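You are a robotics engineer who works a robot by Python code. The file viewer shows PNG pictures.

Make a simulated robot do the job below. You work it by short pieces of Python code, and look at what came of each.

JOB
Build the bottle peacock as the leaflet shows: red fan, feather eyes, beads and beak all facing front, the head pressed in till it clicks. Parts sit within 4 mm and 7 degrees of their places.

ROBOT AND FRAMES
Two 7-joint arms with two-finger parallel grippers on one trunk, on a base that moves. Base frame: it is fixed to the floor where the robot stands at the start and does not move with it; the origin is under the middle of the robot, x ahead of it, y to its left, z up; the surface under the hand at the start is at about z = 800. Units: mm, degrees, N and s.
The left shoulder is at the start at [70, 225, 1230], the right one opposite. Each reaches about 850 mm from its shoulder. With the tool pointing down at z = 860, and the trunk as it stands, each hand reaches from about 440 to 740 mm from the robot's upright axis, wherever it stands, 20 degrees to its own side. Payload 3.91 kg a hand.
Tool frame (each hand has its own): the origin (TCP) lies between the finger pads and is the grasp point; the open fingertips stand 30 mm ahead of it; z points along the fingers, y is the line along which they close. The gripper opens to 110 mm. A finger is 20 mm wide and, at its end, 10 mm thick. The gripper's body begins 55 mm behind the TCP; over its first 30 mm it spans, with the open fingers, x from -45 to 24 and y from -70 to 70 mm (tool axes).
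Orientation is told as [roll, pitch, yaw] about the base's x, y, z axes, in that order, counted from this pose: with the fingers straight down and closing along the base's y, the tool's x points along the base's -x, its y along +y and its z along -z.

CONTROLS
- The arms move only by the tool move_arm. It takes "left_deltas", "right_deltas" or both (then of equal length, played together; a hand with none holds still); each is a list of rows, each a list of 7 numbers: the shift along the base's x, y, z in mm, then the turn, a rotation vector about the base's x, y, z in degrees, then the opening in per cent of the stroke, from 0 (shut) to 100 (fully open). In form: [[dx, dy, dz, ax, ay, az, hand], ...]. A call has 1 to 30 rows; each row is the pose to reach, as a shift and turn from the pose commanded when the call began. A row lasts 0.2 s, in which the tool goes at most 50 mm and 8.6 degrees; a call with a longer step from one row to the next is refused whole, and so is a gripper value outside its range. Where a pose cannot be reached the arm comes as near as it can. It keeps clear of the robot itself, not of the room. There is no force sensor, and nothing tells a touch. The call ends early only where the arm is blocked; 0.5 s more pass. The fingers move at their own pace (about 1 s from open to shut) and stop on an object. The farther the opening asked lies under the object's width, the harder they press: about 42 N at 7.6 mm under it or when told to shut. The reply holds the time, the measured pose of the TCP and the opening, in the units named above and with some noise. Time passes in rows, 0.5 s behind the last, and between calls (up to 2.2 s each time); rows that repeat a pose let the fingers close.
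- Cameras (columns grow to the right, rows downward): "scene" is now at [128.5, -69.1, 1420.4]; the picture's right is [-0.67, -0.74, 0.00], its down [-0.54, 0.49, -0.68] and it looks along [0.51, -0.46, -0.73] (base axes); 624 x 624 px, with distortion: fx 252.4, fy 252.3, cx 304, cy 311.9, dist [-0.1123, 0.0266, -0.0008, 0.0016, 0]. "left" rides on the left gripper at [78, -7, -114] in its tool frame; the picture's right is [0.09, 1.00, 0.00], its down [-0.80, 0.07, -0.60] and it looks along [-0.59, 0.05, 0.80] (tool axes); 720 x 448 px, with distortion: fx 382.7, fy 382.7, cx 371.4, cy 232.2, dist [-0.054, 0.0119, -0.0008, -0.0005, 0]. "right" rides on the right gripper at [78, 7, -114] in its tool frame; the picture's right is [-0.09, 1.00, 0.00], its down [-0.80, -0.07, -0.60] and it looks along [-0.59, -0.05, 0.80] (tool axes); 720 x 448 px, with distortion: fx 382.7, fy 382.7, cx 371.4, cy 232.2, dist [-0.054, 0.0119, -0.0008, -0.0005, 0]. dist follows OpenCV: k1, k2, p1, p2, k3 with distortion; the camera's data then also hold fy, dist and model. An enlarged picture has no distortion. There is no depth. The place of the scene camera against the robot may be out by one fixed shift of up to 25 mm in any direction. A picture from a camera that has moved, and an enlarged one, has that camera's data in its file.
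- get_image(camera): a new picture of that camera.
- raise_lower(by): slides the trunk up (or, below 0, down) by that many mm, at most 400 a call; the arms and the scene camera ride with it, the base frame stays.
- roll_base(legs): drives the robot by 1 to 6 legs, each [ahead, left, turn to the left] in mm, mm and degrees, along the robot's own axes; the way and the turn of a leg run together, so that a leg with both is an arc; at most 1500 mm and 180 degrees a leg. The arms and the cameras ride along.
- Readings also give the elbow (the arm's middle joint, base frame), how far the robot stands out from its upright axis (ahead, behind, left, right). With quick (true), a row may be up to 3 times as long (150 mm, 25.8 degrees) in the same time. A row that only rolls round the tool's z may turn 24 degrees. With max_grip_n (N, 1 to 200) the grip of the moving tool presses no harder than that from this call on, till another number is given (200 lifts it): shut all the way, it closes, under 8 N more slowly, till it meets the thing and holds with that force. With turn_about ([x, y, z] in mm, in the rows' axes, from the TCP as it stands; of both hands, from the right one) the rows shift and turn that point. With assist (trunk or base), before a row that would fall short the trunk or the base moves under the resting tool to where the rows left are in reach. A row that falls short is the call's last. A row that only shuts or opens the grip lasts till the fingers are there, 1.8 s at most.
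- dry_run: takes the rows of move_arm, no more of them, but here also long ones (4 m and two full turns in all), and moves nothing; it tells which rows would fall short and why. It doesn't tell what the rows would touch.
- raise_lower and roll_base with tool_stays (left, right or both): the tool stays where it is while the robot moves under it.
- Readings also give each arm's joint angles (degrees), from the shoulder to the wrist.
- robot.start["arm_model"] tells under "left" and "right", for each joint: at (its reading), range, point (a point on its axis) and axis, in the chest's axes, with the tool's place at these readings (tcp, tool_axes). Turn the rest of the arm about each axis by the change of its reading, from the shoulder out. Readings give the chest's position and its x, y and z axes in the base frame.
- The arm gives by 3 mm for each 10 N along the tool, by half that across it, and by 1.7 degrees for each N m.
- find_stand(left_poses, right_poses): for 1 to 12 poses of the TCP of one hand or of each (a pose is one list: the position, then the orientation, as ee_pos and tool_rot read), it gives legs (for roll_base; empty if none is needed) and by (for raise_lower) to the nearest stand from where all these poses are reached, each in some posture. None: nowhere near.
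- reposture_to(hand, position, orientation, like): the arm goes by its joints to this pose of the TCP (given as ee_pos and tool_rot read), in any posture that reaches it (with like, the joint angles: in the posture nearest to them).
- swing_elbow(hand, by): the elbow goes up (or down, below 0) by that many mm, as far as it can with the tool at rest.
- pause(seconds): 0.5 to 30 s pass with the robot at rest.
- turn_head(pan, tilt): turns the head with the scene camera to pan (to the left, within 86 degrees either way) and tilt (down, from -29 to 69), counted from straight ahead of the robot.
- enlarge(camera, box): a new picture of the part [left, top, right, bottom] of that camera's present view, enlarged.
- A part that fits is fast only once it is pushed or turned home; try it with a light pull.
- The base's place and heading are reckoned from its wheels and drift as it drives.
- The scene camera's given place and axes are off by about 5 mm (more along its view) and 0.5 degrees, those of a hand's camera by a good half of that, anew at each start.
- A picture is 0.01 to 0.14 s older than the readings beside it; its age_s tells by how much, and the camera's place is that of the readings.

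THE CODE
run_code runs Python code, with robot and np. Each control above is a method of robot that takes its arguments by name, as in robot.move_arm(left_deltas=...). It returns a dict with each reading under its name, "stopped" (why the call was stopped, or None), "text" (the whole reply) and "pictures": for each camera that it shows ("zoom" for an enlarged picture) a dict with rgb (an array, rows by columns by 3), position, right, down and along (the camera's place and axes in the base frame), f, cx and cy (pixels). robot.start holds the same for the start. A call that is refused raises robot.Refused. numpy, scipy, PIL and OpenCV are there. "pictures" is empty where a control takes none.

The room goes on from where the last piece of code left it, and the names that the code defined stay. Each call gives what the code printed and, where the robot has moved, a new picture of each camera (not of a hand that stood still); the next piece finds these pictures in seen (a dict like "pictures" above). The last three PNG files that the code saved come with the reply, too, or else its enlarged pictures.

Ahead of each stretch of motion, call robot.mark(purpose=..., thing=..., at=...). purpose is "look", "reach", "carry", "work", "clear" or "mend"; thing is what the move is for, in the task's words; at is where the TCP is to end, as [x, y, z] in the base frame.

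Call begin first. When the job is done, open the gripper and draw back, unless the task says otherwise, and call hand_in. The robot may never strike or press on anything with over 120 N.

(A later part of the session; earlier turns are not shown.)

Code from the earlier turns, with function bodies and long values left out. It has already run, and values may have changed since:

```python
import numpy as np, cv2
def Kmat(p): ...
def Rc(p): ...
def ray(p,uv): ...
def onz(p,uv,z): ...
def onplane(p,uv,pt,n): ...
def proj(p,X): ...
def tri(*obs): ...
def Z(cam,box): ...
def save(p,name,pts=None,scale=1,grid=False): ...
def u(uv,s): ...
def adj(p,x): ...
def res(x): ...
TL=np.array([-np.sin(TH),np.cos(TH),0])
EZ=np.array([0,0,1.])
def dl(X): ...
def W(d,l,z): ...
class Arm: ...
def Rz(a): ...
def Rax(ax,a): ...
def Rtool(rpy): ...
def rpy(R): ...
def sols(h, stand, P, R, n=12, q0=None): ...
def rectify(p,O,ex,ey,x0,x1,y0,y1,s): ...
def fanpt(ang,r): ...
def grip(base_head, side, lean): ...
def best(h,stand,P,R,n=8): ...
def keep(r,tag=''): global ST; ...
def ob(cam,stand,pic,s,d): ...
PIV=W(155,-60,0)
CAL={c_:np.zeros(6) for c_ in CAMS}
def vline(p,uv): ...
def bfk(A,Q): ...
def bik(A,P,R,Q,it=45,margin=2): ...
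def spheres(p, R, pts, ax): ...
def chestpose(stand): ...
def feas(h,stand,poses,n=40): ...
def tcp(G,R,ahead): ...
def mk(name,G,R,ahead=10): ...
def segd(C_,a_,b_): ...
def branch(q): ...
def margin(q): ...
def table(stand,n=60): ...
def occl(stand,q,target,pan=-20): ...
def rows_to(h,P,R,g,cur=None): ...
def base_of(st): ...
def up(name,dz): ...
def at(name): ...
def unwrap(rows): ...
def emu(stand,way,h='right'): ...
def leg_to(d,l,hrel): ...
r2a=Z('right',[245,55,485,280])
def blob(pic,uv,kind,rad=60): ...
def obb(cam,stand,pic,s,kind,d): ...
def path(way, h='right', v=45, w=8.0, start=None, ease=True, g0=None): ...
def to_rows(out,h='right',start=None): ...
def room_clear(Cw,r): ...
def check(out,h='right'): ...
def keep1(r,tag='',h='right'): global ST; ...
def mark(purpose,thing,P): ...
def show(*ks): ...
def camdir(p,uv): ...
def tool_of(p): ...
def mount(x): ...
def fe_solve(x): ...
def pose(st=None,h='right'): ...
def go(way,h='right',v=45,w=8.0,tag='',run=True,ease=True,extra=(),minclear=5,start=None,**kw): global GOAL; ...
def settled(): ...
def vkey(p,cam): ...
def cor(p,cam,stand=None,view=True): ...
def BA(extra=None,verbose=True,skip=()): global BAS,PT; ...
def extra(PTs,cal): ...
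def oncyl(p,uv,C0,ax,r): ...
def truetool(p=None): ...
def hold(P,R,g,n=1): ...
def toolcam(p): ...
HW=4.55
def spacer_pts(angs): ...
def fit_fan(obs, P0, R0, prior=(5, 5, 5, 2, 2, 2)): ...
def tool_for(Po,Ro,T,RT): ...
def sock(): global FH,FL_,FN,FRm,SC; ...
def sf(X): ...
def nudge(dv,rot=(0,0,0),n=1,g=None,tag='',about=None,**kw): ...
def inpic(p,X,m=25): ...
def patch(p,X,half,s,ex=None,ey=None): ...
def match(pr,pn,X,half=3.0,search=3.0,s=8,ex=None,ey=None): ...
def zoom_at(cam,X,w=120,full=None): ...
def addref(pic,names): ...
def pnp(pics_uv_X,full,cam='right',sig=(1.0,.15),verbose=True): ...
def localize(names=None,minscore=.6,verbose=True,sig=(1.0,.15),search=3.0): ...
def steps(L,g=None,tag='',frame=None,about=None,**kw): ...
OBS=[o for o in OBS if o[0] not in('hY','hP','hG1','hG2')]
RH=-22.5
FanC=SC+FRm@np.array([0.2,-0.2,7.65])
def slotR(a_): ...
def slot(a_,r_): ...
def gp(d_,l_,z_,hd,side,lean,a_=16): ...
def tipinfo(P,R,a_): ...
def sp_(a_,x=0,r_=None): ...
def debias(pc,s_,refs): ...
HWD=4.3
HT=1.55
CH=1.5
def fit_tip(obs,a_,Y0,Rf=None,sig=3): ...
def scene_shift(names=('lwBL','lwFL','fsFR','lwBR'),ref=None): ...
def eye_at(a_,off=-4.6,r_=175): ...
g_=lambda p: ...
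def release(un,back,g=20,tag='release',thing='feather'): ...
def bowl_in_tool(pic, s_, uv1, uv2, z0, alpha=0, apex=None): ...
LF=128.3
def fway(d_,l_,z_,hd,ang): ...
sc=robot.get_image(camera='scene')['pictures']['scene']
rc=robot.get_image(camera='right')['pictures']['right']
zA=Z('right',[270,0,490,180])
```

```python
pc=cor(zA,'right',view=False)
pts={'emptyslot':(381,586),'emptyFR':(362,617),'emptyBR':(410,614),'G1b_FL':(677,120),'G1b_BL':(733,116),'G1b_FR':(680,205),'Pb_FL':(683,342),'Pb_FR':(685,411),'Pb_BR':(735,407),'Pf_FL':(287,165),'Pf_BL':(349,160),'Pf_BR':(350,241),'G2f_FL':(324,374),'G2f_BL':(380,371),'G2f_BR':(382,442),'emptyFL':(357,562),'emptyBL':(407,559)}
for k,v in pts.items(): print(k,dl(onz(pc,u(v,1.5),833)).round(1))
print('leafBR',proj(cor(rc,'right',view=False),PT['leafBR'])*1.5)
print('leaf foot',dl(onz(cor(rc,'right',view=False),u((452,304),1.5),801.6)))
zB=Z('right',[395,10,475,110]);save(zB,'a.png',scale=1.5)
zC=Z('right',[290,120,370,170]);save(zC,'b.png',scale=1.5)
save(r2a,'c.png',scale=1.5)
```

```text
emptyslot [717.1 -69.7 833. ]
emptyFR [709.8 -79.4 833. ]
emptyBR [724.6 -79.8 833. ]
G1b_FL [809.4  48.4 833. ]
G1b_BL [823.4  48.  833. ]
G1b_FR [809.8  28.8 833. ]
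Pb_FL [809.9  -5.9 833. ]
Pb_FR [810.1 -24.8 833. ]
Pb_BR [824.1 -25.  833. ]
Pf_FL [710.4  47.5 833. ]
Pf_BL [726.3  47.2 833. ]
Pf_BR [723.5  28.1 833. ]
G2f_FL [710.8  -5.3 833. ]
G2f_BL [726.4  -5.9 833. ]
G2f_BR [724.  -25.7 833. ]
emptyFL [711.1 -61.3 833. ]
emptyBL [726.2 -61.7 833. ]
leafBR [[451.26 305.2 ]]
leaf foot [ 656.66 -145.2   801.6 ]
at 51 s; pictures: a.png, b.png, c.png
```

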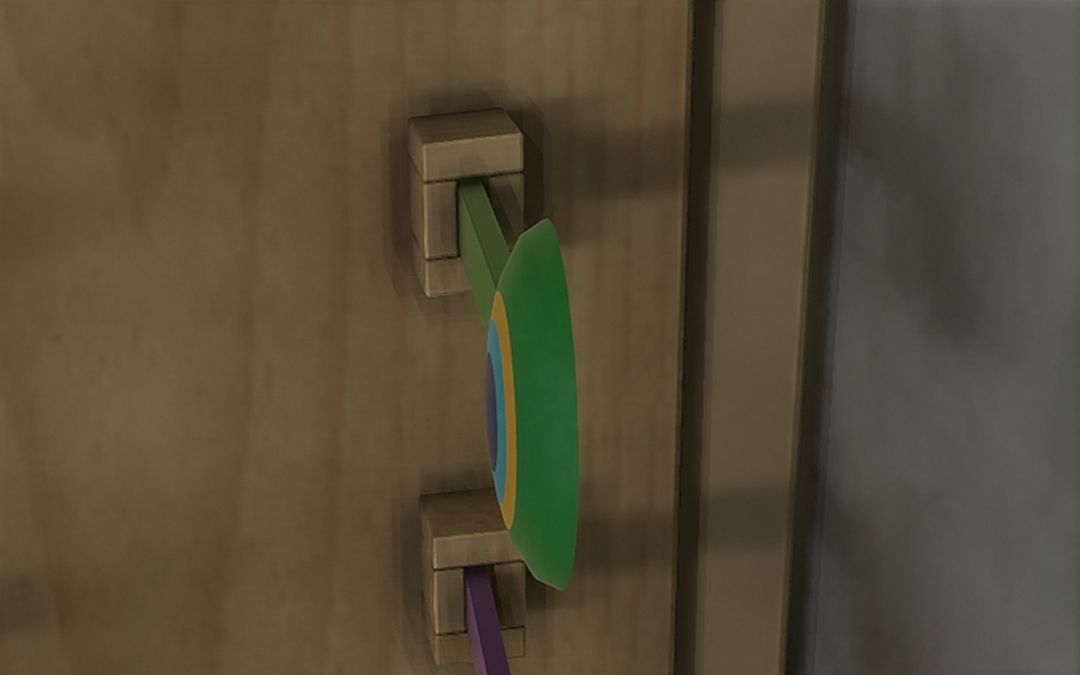

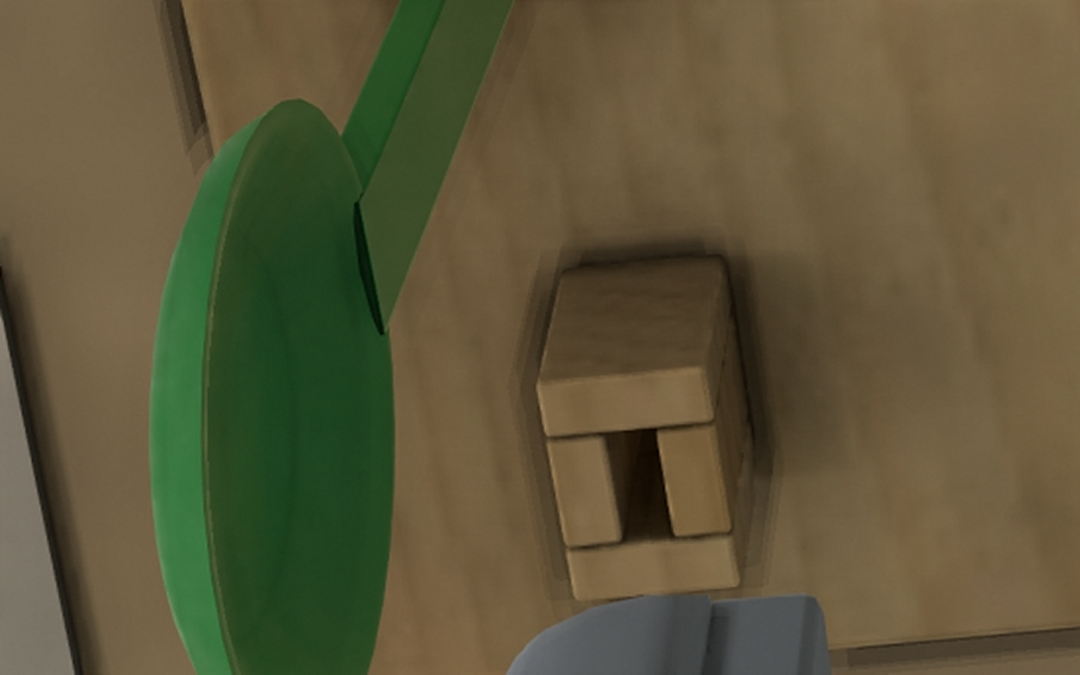

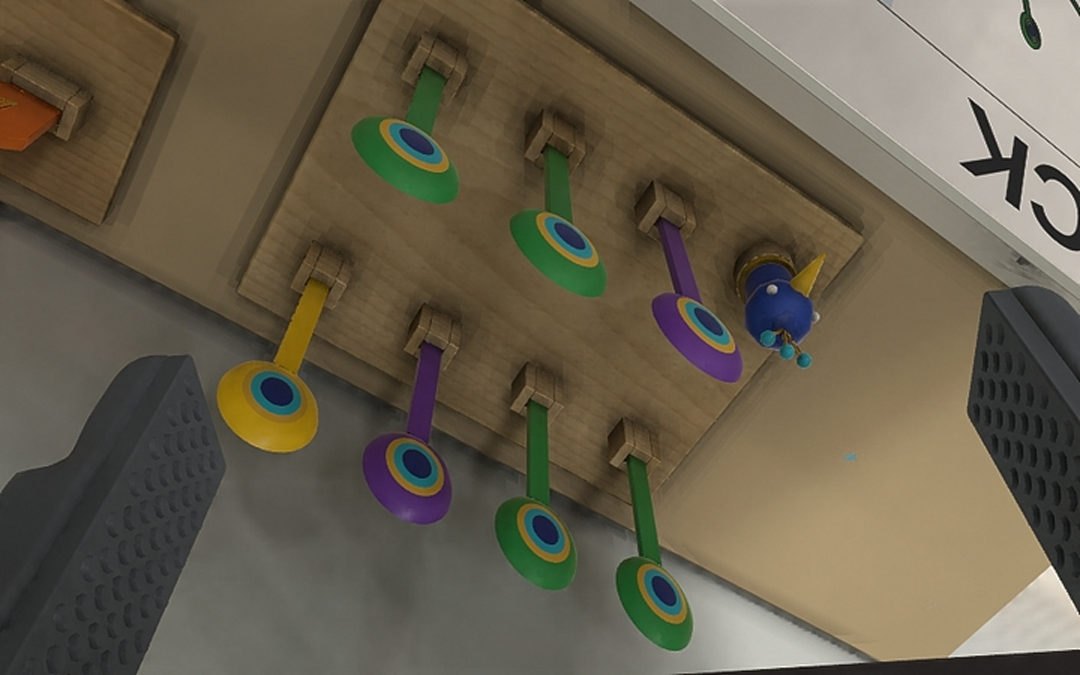

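```python
Rc1=Rax(TL,-1.8)@grip(RH,1,40);Gc=W(815.0,38.8,885.5);Pc=tcp(Gc,Rc1,17)
print('tool z',dl(Rc1[:,2]),'tool y',dl(Rc1[:,1]))
mark('reach','green feather',Pc)
way=[(W(800,110,1010),Rax(TL,-1.8)@grip(RH,1,30),20),(tcp(Gc,Rc1,75),Rc1,20),(tcp(Gc,Rc1,45),Rc1,20)]
go(way+[(Pc,Rc1,20)],run=False)
r=go(way,tag='pre G1b')
```

```text
tool z [ 0.02 -0.64 -0.77] tool y [1.   0.   0.03]
8 rows ({'back': (9, 7), 'side': (450, 0), 'leaf': (96, 7), 'table': (64, 7)}, array([-58., 131.,  -2.,  85., -69.,  24., -99.]), 0.0)
7 rows ({'back': (10, 6), 'side': (451, 0), 'leaf': (97, 6), 'table': (85, 6)}, array([-56., 134.,  -1.,  85., -71.,  26., -99.]), 0.0)
pre G1b stopped: None t 52.6 dl [813.33  69.98 918.8 ] [2.2, -39.7, -114.1] gap 21.8 q [-54.2, 133.8, -2.5, 86.4, -70.4, 26.4, -98.5] elbow [ 664.   86. 1336.] chest z 1230.6
   miss [-0.58  2.25 -1.15] [ 0.28  0.11 -0.19]
at 53 s; pictures: scene, right
```

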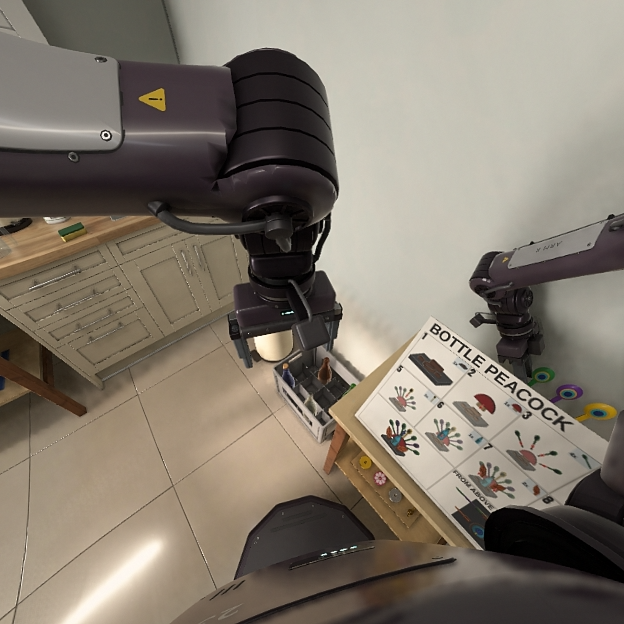

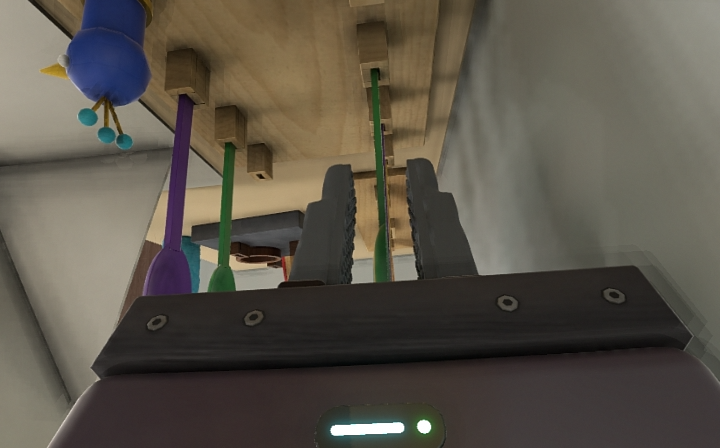

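```python
rG=seen['right']
zH=Z('right',[0,0,240,160]);save(zH,'a.png',scale=1.5)
zG=Z('right',[270,0,500,290]);save(zG,'b.png',scale=1.5);print(zG['rgb'].shape,zG['f'])
zG2=Z('right',[320,10,440,100]);save(zG2,'c.png',scale=1.5)
print(dl(truetool(rG)[0]),dl(pose(ST)[0]))
```

```text
(450, 720, 3) 582.0
[814.42  70.32 918.52] [813.33  69.98 918.8 ]
at 53 s; pictures: a.png, b.png, c.png
```

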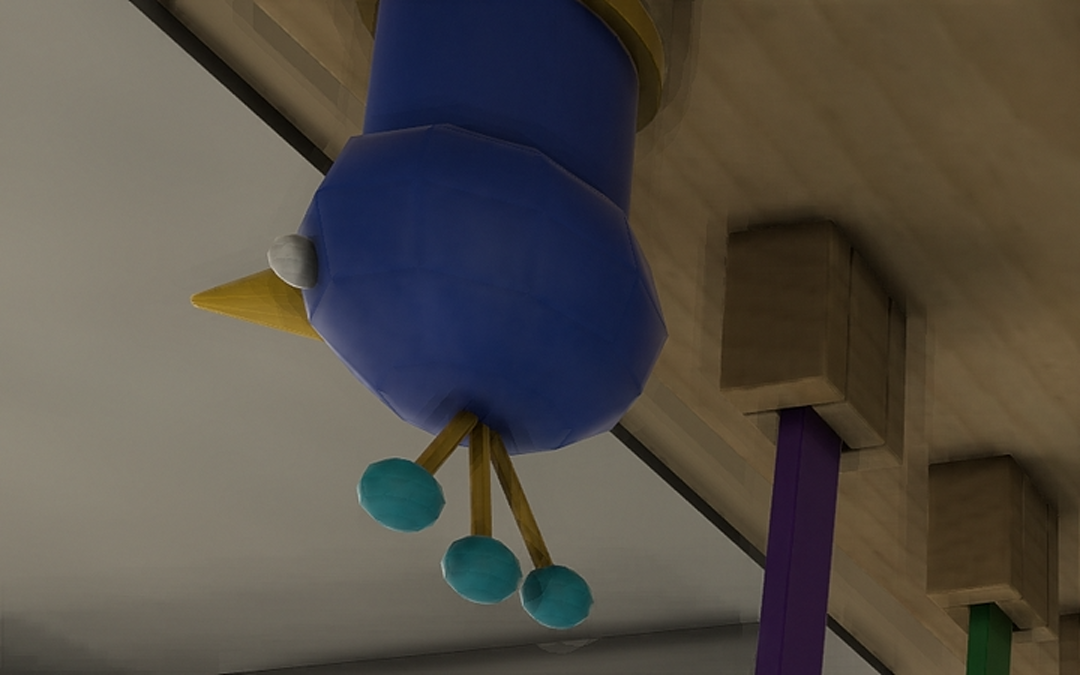

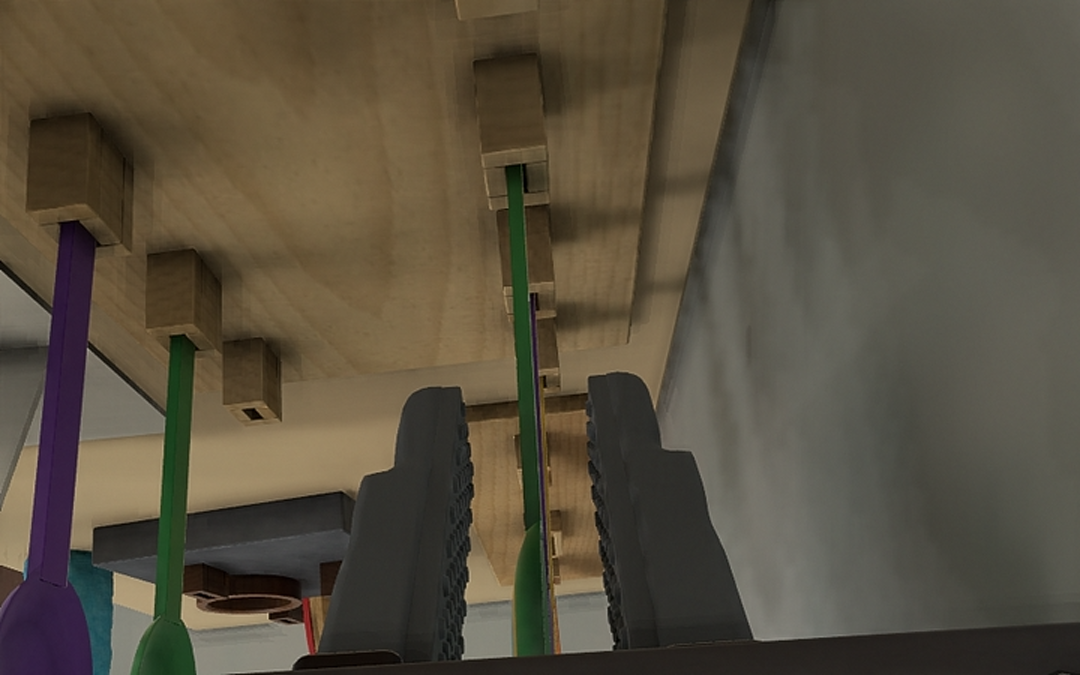

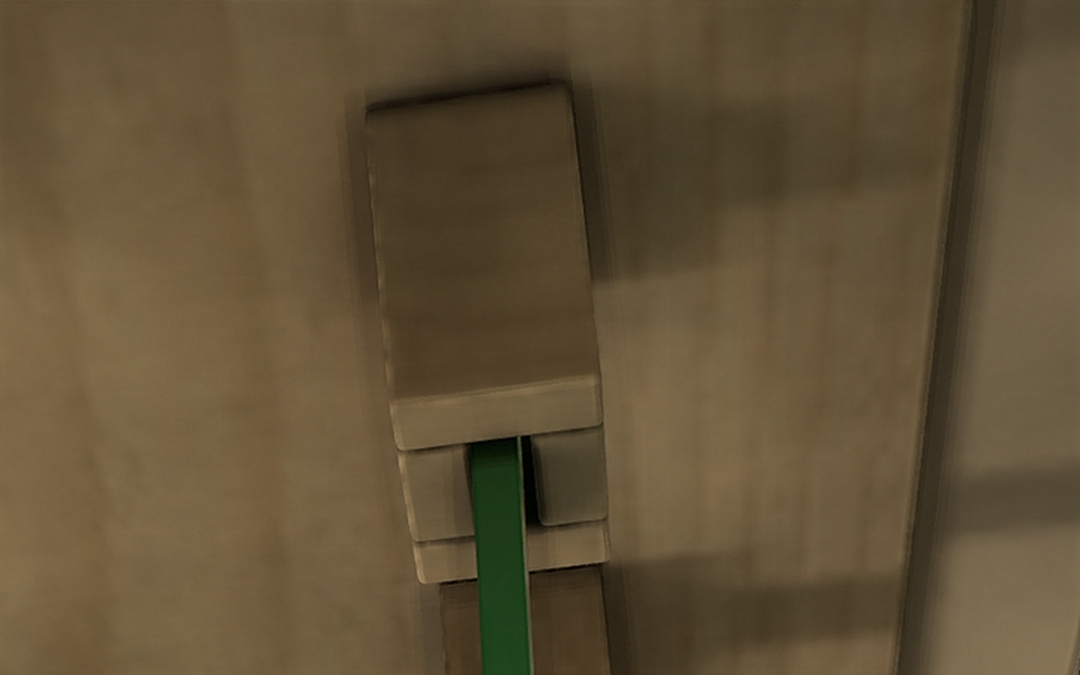

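```python
pc=cor(zG2,'right',view=False)
for k,v,z in (('FL',(392,400),833),('BL',(598,376),833),('FR',(420,583),833),('BR',(608,561),833),('botF',(366,110),808),('botB',(568,84),808),('hF',(470,445),833),('hB',(521,438),833)): print(k,dl(onz(pc,u(v,1.5),z)).round(1))
pc=cor(zG,'right',view=False);Pt,Rt=truetool(rG)
for v in ((514,200),(523.5,375),(527,450),(531,520)):
    X=onplane(pc,u(v,1.5),W(815,43.1,885),TL);print(dl(X).round(1),'tool',((X-Pt)@Rt).round(1))
tc=toolcam(zG)
for v in ((461,388),(588,376)): 
    o,vv=ray(tc,u(v,1.5));print('fingertip',o+vv*(30-o[2])/vv[2])
pc=cor(zH,'right',view=False)
print([ (k,[ (o[1],o[2],dl(o[3]['position']).round(0).tolist()) for o in OBS if o[0]==k]) for k in ('hBeak','hC1','hC2','hC3','hEyeR')])
for k in ('hBeak','hC1','hC2','hC3','hEyeR'):
    X,e=tri(*[(cor(o[3],o[1],o[2]),o[4]) for o in OBS if o[0]==k]);print(k,dl(X).round(1),e.round(1),(proj(pc,X)[0]*1.5).round(0))
```

```text
FL [811.   49.4 833. ]
BL [824.6  49.2 833. ]
FR [811.1  29.6 833. ]
BR [824.8  29.5 833. ]
botF [811.   47.1 808. ]
botB [824.9  47.1 808. ]
hF [815.8  44.  833. ]
hB [819.3  44.  833. ]
[816.8  43.1 840.8] tool [28.8 -0.1 77.2]
[815.2  43.1 881.1] tool [ 3.  -0.4 46.2]
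[814.4  43.1 897.1] tool [-7.2 -0.6 33.9]
[813.9  43.1 911.4] tool [-16.4  -0.7  22.9]
fingertip [  9.14 -11.55  30.  ]
fingertip [ 9.52 11.68 30.  ]
[('hBeak', [('right', 2, [796.0, 17.0, 1116.0]), ('right', 2, [597.0, -85.0, 1276.0]), ('right', 2, [799.0, 12.0, 1062.0])]), ('hC1', [('right', 2, [796.0, 17.0, 1116.0]), ('right', 2, [597.0, -85.0, 1276.0]), ('right', 2, [799.0, 12.0, 1062.0])]), ('hC2', [('right', 2, [796.0, 17.0, 1116.0]), ('right', 2, [597.0, -85.0, 1276.0]), ('right', 2, [799.0, 12.0, 1062.0])]), ('hC3', [('right', 2, [796.0, 17.0, 1116.0]), ('right', 2, [597.0, -85.0, 1276.0])]), ('hEyeR', [('right', 2, [708.0, -243.0, 968.0]), ('right', 2, [597.0, -85.0, 1276.0]), ('right', 2, [796.0, 17.0, 1116.0]), ('right', 2, [799.0, 12.0, 1062.0])])]
hBeak [688.2  91.8 850.6] [1.2 1.5 0.6] [185. 304.]
hC1 [719.8  83.1 880.3] [1.1 1.2 0.5] [548. 596.]
hC2 [719.8  92.  882.5] [1.1 1.2 0.5] [474. 570.]
hC3 [719.6 100.8 881.3] [1.1 1.1] [392. 505.]
hEyeR [709.5  81.1 857.5] [0.1 1.3 1.2 0.5] [481. 409.]
at 53 s; pictures: none, as the robot has not moved
```

```python
ob('right',2,zH,1.5,{'hBeak':(193,300),'hC1':(557,596),'hC2':(481,569),'hC3':(401,494)})
Pt,Rt=truetool(rG)
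Gc=W(815.0,39.2,885.5);D=tcp(Gc,Rt,17)-Pt;print(dl(D),D@Rt)
mark('reach','green feather',pose(ST)[0]+D)
r=steps([(*(D*.6),0,0,0,20),(*D,0,0,0,20),(*D,0,0,0,0)],frame=np.eye(3),tag='grip G1b',max_grip_n=35)
```

```text
[  0.19 -20.25 -19.96] [-2.8  -0.4  28.29]
grip G1b stopped: None t 54.3 dl [812.82  49.52 898.2 ] [2.5, -40.1, -114.1] gap 2.3 q [-56.2, 131.6, -3.4, 86.9, -67.9, 23.6, -97.4] elbow [ 668.   81. 1325.] chest z 1230.6
   asked [ -7.57 -18.78 -19.96] [0. 0. 0.] read [ -8.3 -18.7 -20.6] [-0.46 -0.05  0.19] dq [-2.  -2.2 -0.9  0.5  2.5 -2.8  1.1]
at 54 s; pictures: scene, right
```

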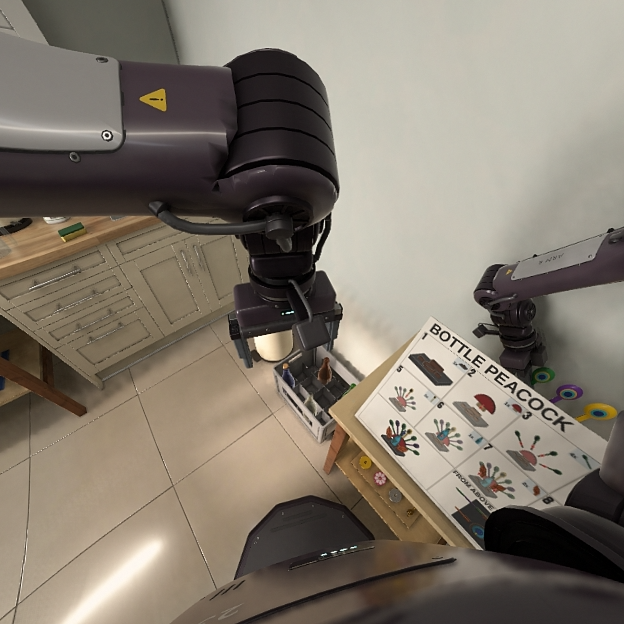

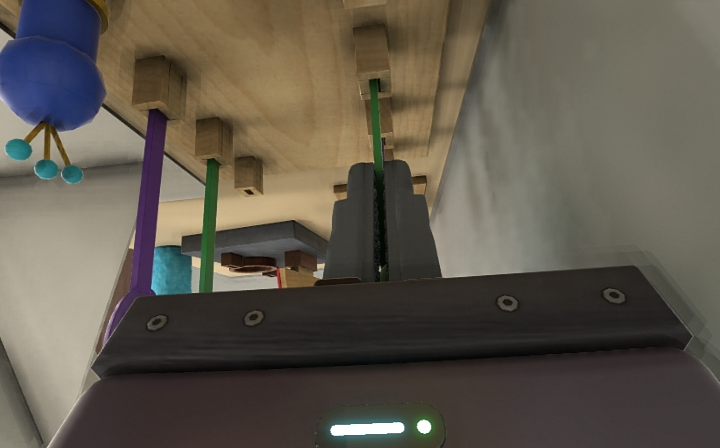

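```python
Pt,Rt=truetool(seen['right']);print(dl(Pt))
zH2=Z('right',[0,0,240,200]);rG2=seen['right']
tip=W(817.3,39.2,809)
FT=(tip-Pt)@Rt;print('FT raw',FT);FT[1]=0
ez=Rt.T@EZ;ez[1]=0;ez/=np.linalg.norm(ez);ex=np.array([0,1.,0]);FRT=np.stack([ex,np.cross(ez,ex),ez],1);print(FRT.round(3),np.degrees(np.arctan2(-ez[0],-ez[2])))
P0,R0=pose(ST);up=R0@ez;print('up',dl(up))
Rup=grip(RH,1,10)
way=[(P0+up*18,R0,0),(P0+up*40,R0,0),(W(790,48,1000),Rax(TL,-1)@grip(RH,1,32),0),(W(770,25,1145),Rup,0)]
for P,R,g in way: print('tip',dl(P+R@FT).round(0),'eye',dl(P+R@(FT+FRT[:,2]*LF)).round(0))
mark('carry','green feather',way[-1][0])
r=go(way,tag='lift G1b',start=(P0,R0),v=40)
```

```text
[813.69  49.56 897.48]
FT raw [49.34  0.68 74.26]
[[ 0.    0.76 -0.65]
 [ 1.    0.    0.  ]
 [ 0.   -0.65 -0.76]] 40.2649712466594
up [-0.03 -0.    1.  ]
tip [815.  39. 828.] eye [811.  39. 956.]
tip [814.  39. 850.] eye [810.  39. 978.]
tip [792.  50. 911.] eye [ 789.   32. 1038.]
tip [ 770.   61. 1063.] eye [ 770.   -4. 1174.]
8 rows ({'back': (12, 0), 'side': (468, 7), 'leaf': (96, 0), 'table': (84, 0)}, array([  18.,  142.,  -34.,  108.,  -79.,   39., -120.]), 0.0)
lift G1b stopped: None t 56.4 dl [ 770.92   25.24 1146.3 ] [-0.1, -9.9, -112.2] gap 2.2 q [16.8, 145.2, -35.1, 108.5, -74.6, 41.9, -119.1] elbow [ 534. -112. 1463.] chest z 1230.2
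   miss [0.92 0.24 1.3 ] [0.1  0.1  0.28]
at 56 s; pictures: scene, right, 389_zoom.png
```

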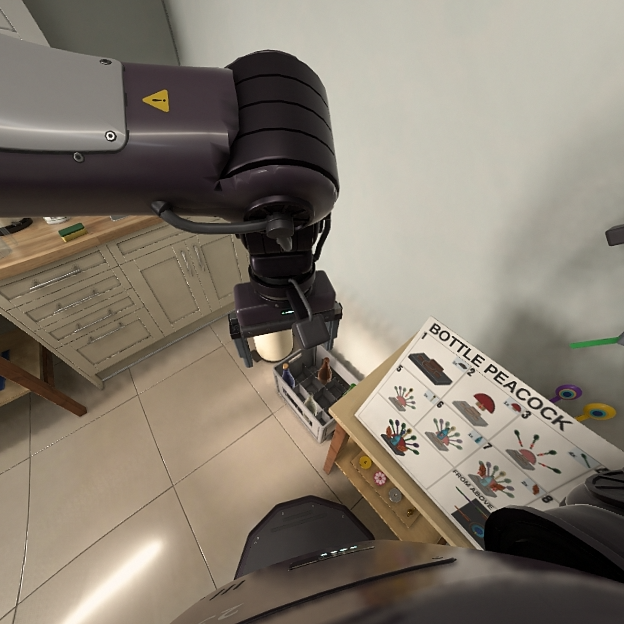

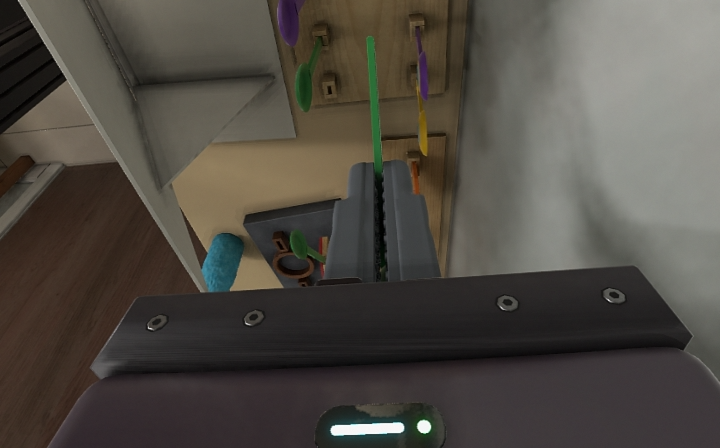

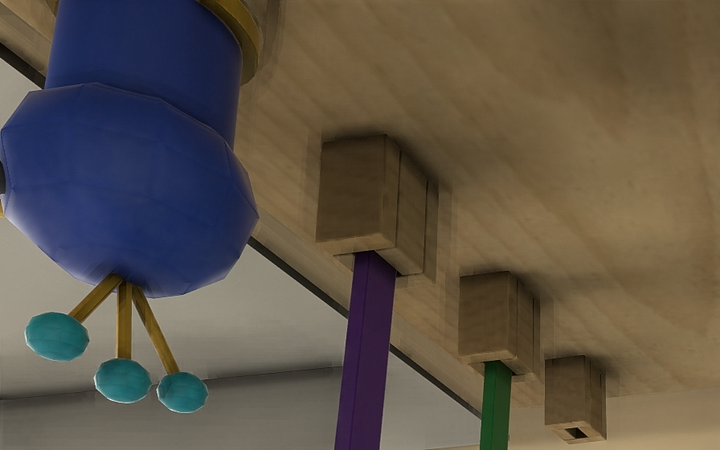

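```python
tc=toolcam(seen['right']);print('tip pred',proj(tc,FT))
zt=Z('right',[340,15,400,75]);tc=toolcam(zt);save(zt,'a.png',pts=proj(tc,FT),scale=1.5)
b0,Rb=base_of(ST);P0,R0=pose(ST);Pn=Rz(-28)@(P0-b0)+b0;print(dl(Pn))
mark('carry','green feather',Pn)
r=robot.roll_base(legs=[[0,0,-28]]);keep(r,'turn back')
```

```text
tip pred [[370.35  38.97]]
[ 691.74 -261.68 1146.3 ]
turn back stopped: None | t 58.6 | base [167.8, -19.3, 15.2] chest [166.9, -22.1, 1229.2]
   left [534.7, 25.6, 1123.9] [0.0, 0.1, 15.2] gap 110.2 q [129.4, 6.3, -99.4, 102.7, -75.8, 37.0, -172.2] elbow dl [ 253.45  416.39 1419.1 ]
   right [540.1, -503.9, 1145.4] [-0.1, -9.9, -140.1] gap 2.2 q [16.9, 145.2, -35.2, 108.6, -74.6, 41.8, -119.0] elbow dl [ 418.28 -265.33 1466.1 ]
at 59 s; pictures: scene, right, left, a.png
```

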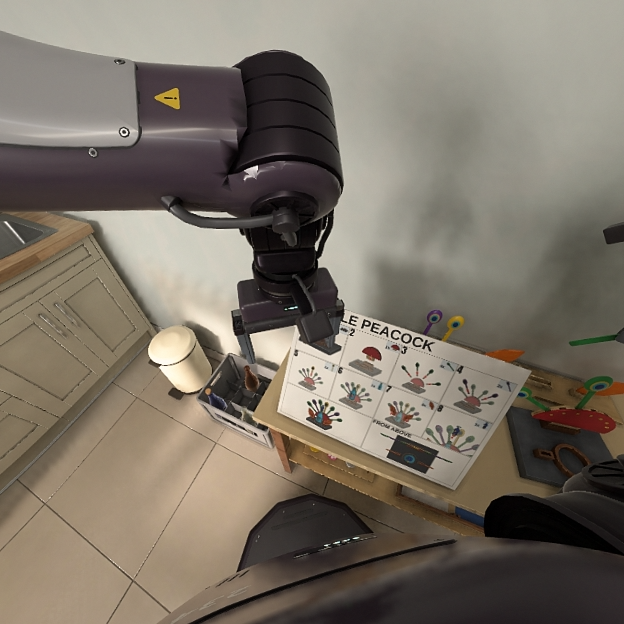

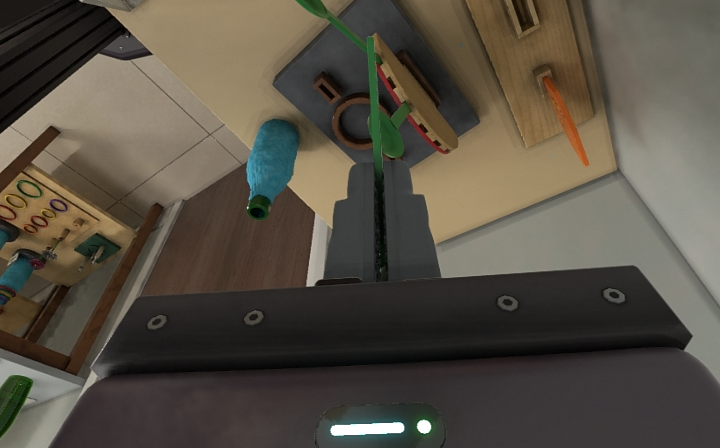

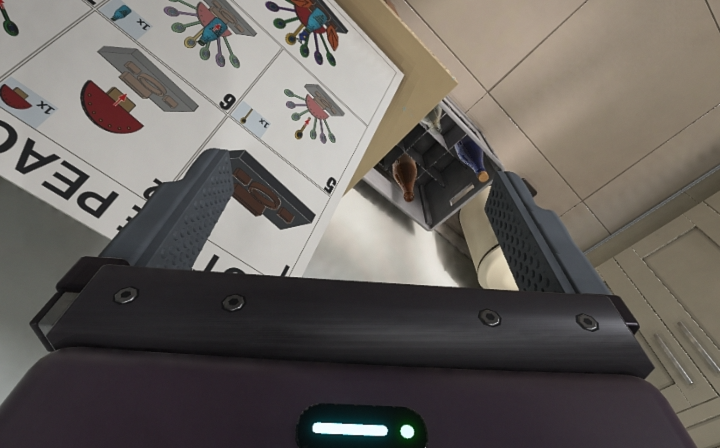

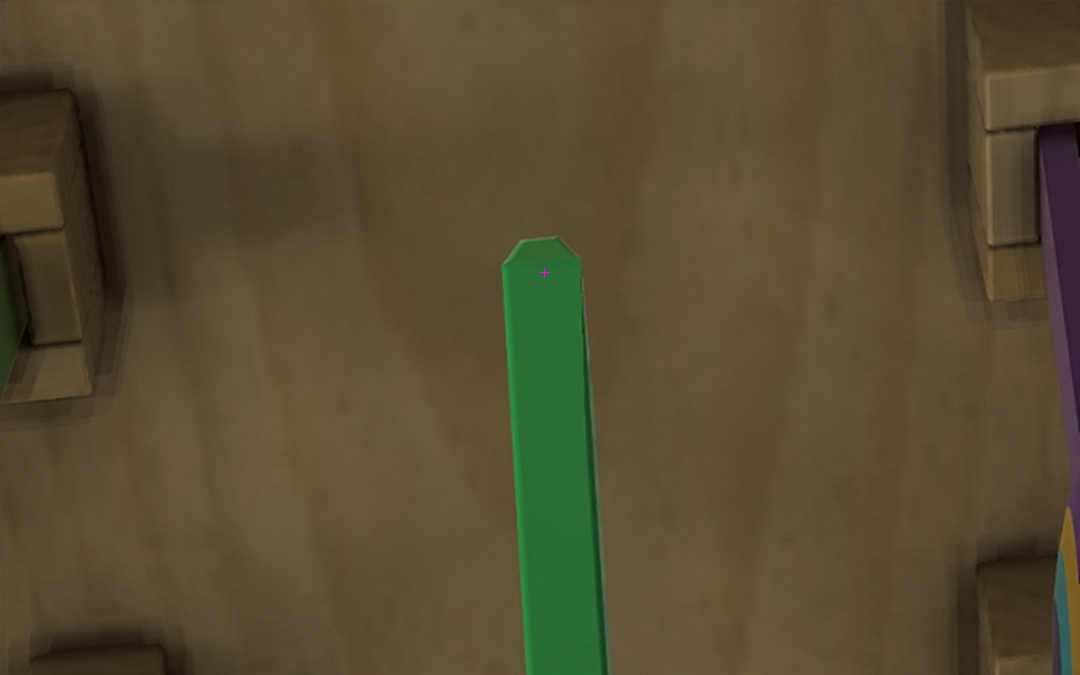

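```python
scene_shift()
rB=robot.get_image(camera='right')['pictures']['right']
zP=Z('right',[270,0,490,180]);pc=cor(zP,'right',view=False)
names=[k for k in PT if k[:2] in('fs','lw','rw','pF','pB') and k not in('lwV','rwV','lwTip','rwTip')]
save(zP,'a.png',pts=proj(pc,[PT[k] for k in names]),scale=2)
zBt=Z('right',[215,110,335,230]);save(zBt,'b.png',scale=1.5)
zS=Z('scene',[500,360,624,484]);save(zS,'c.png',pts=proj(cor(zS,'scene',view=False),[PT[k] for k in names]),scale=1.5)
```

```text
plate shift [('lwBL', [-0.15, -0.12], 0.93), ('lwFL', [-0.15, -0.05], 0.96), ('fsFR', [-0.37, -0.24], 0.89), ('lwBR', [-0.17, -0.06], 0.97)]
at 59 s; pictures: a.png, b.png, c.png
```

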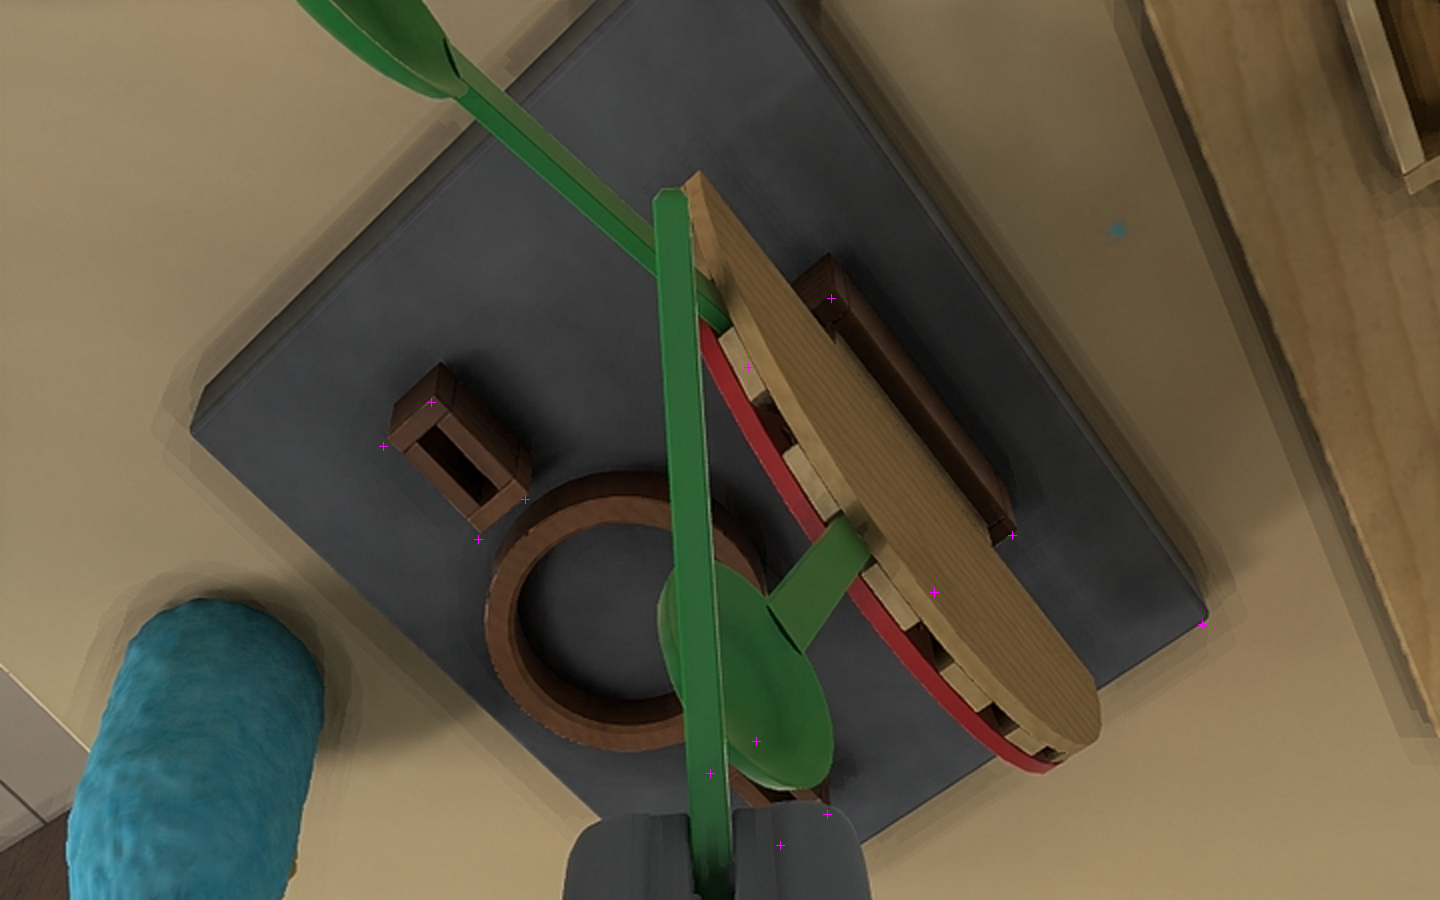

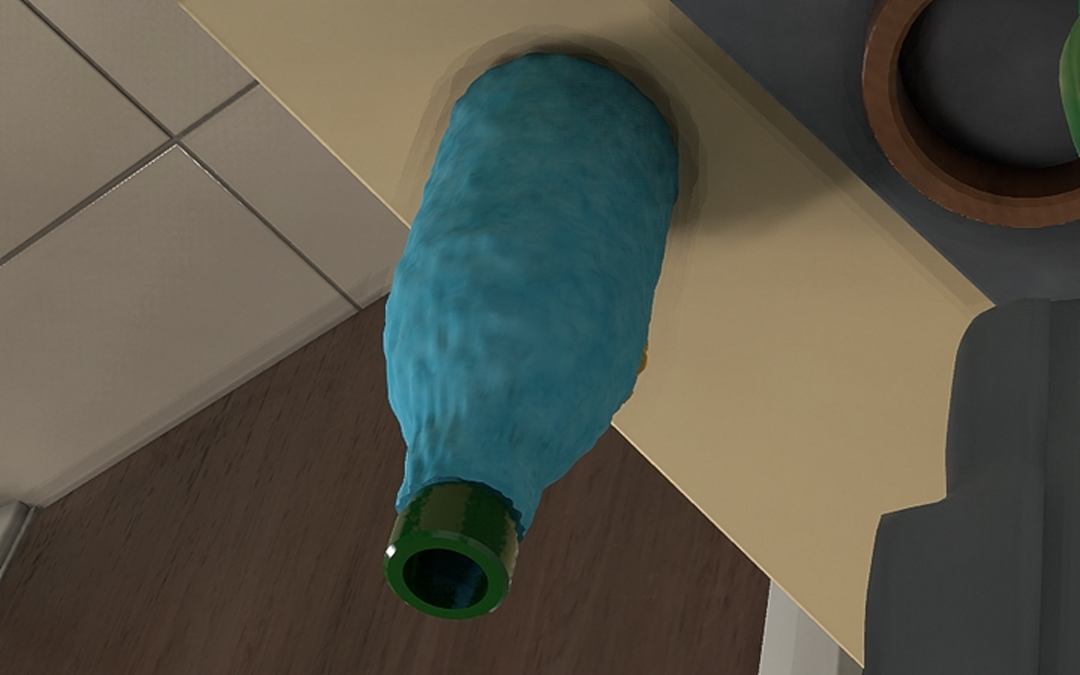

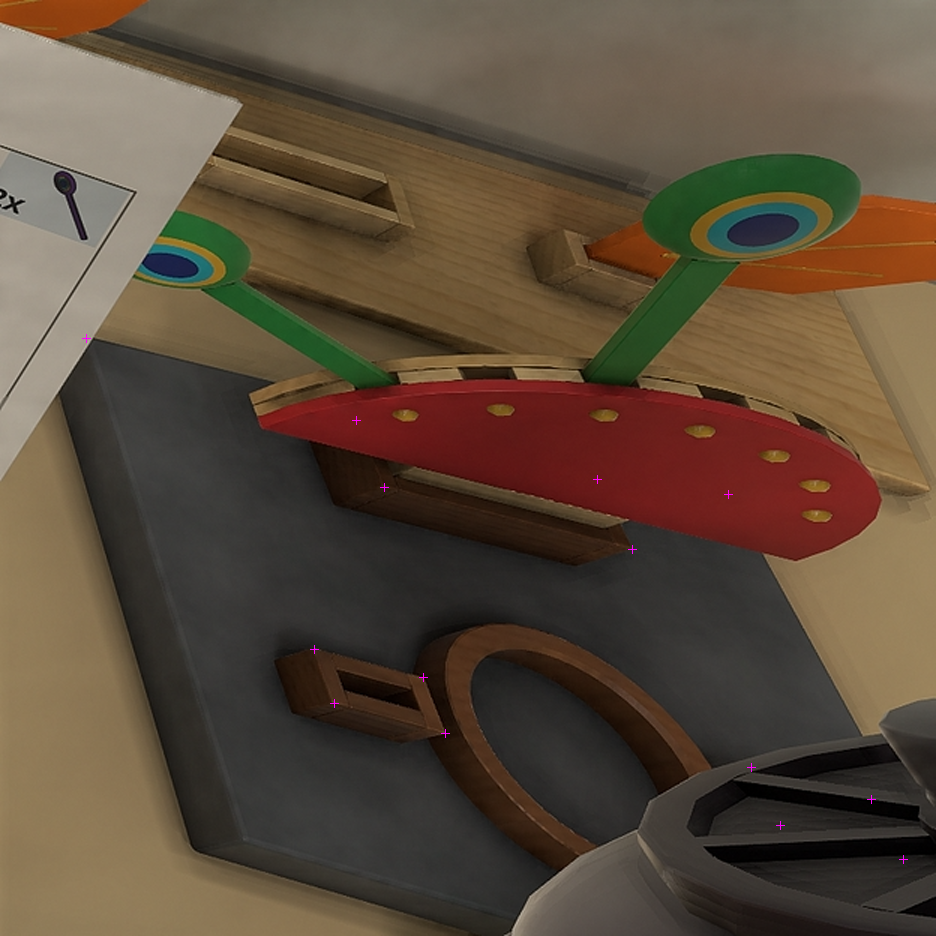

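```python
a_=-60;Rs=slotR(a_)
def at_slot(a_,r_,off=(0,0,0)): return (*tool_for(slot(a_,r_)+np.array(off,float),slotR(a_),FT,FRT),0)
way=[fway(705,-385,1065,-30,-45),at_slot(a_,128,EZ*45),at_slot(a_,112),at_slot(a_,83)]
out=path(way,start=pose(ST))
for P,R,g in out: print(dl(P).round(0),'tip',sf(P+R@FT).round(0),'eye',sf(P+R@(FT+FRT[:,2]*LF)).round(0))
go(way+[at_slot(a_,42)],run=False,start=pose(ST))
```

```text
[ 693. -282. 1144.] tip [ 42. 111. 218.] eye [  5.  53. 327.]
[ 694. -324. 1142.] tip [ 36.  75. 218.] eye [  3.   8. 322.]
[ 695. -367. 1139.] tip [ 31.  38. 218.] eye [  0. -36. 318.]
[ 697. -409. 1137.] tip [ 25.   2. 219.] eye [ -2. -81. 314.]
[ 698. -447. 1126.] tip [ 19. -31. 212.] eye [  -3. -121.  301.]
[ 701. -475. 1094.] tip [ 14. -54. 184.] eye [  -3. -151.  267.]
[ 703. -503. 1062.] tip [  9. -76. 157.] eye [  -2. -180.  232.]
[ 705. -530. 1030.] tip [   3. -100.  129.] eye [  -0. -209.  197.]
[ 705. -538.  994.] tip [   0. -105.   95.] eye [   0. -217.  159.]
[ 703. -521.  957.] tip [  0. -89.  59.] eye [   0. -200.  123.]
[ 701. -505.  948.] tip [  0. -72.  49.] eye [   0. -183.  113.]
12 rows ({'back': (111, 8), 'side': (16, 8), 'leaf': (148, 0), 'table': (91, 11)}, array([  23.,  112.,  -91.,   63.,  -27.,   64., -170.]), 0.0)
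at 59 s; pictures: scene
```

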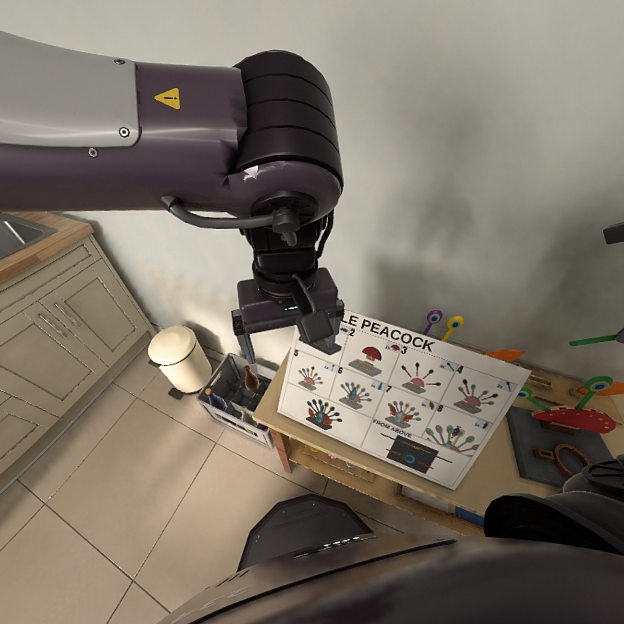

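```python
way=[fway(705,-375,1062,-30,-45),at_slot(a_,103,EZ*50),at_slot(a_,97,EZ*4),at_slot(a_,83)]
mark('carry','green feather',way[-1][0])
r=robot.turn_head(pan=-23,tilt=47)
r=go(way,tag='to -60',start=pose(ST),minclear=20)
if r:
    Pt,Rt=truetool(r['pictures']['right']);tipinfo(Pt,Rt,a_)
    zr=zoom_at('right',slot(a_,78),w=100);save(zr,'a.png',scale=1.5)
    zs=zoom_at('scene',slot(a_,78),w=50);save(zs,'b.png',scale=1.5)
```

```text
10 rows ({'back': (113, 7), 'side': (33, 7), 'leaf': (148, 0), 'table': (112, 9)}, array([  19.,  109.,  -92.,   52.,  -25.,   72., -171.]), 0.0)
to -60 stopped: None t 62.3 dl [ 702.54 -507.37  949.8 ] [0.3, 19.9, -104.9] gap 2.2 q [18.9, 111.1, -95.1, 54.7, -13.1, 72.5, -161.6] elbow [ 500. -340. 1318.] chest z 1232.8
   miss [ 1.51 -2.65  1.99] [ 0.2  -0.26 -0.1 ]
Traceback (most recent call last):
  File "code102", line 6, in <module>
    Pt,Rt=truetool(r['pictures']['right']);tipinfo(Pt,Rt,a_)
                   ~~~~~~~~~~~~~^^^^^^^^^
KeyError: 'right'
at 62 s; pictures: scene, right
```

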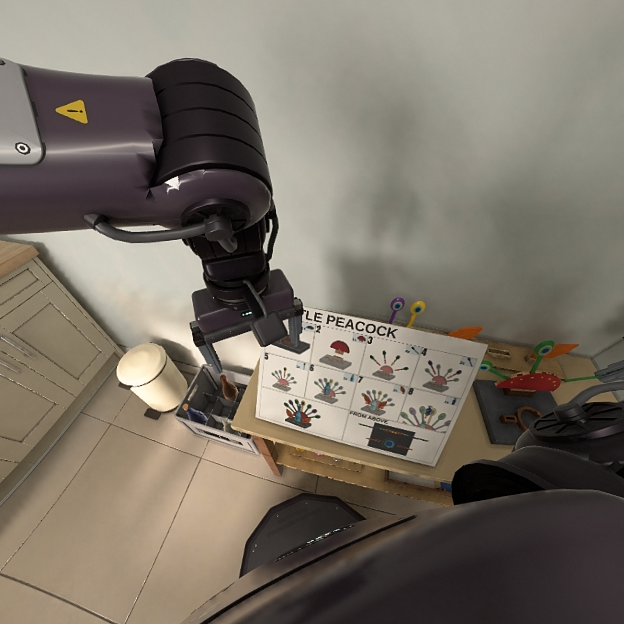

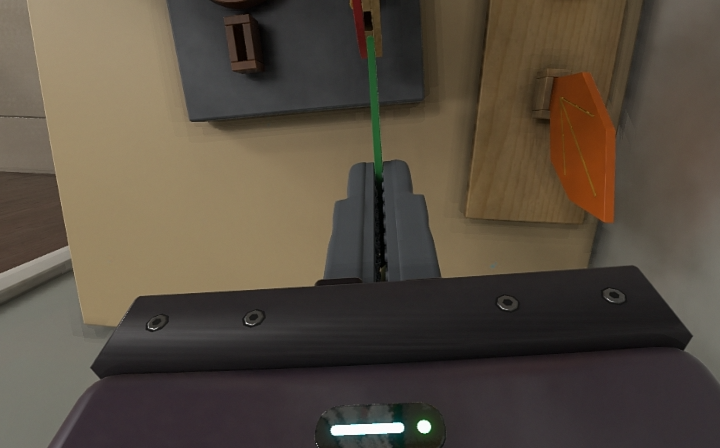

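```python
Pt,Rt=truetool(seen['right']);Y0=tipinfo(Pt,Rt,a_)
print('HW',HW,'HWD',HWD,'HT',HT,'CH',CH)
def mouth(a_): return [FanC+slotR(a_)@np.array([x,y,np.sqrt(75**2-y*y)]) for x,y in((-2,5.9),(2,5.9),(2,-5.9),(-2,-5.9))]
zr=Z('right',[330,0,410,50]);save(zr,'a.png',pts=proj(cor(zr,'right'),mouth(a_)),scale=1.5)
zs=zoom_at('scene',slot(a_,78),w=40);save(zs,'b.png',pts=proj(cor(zs,'scene'),mouth(a_)),scale=1.5)
zw=Z('right',[500,50,660,235]);save(zw,'c.png',scale=1.5)
```

```text
tip in slot frame (back,left,radial) [ 1.81  1.76 86.51] rot [ 0.18 -0.12  0.27]
HW 4.55 HWD 4.3 HT 1.55 CH 1.5
at 62 s; pictures: a.png, b.png, c.png
```

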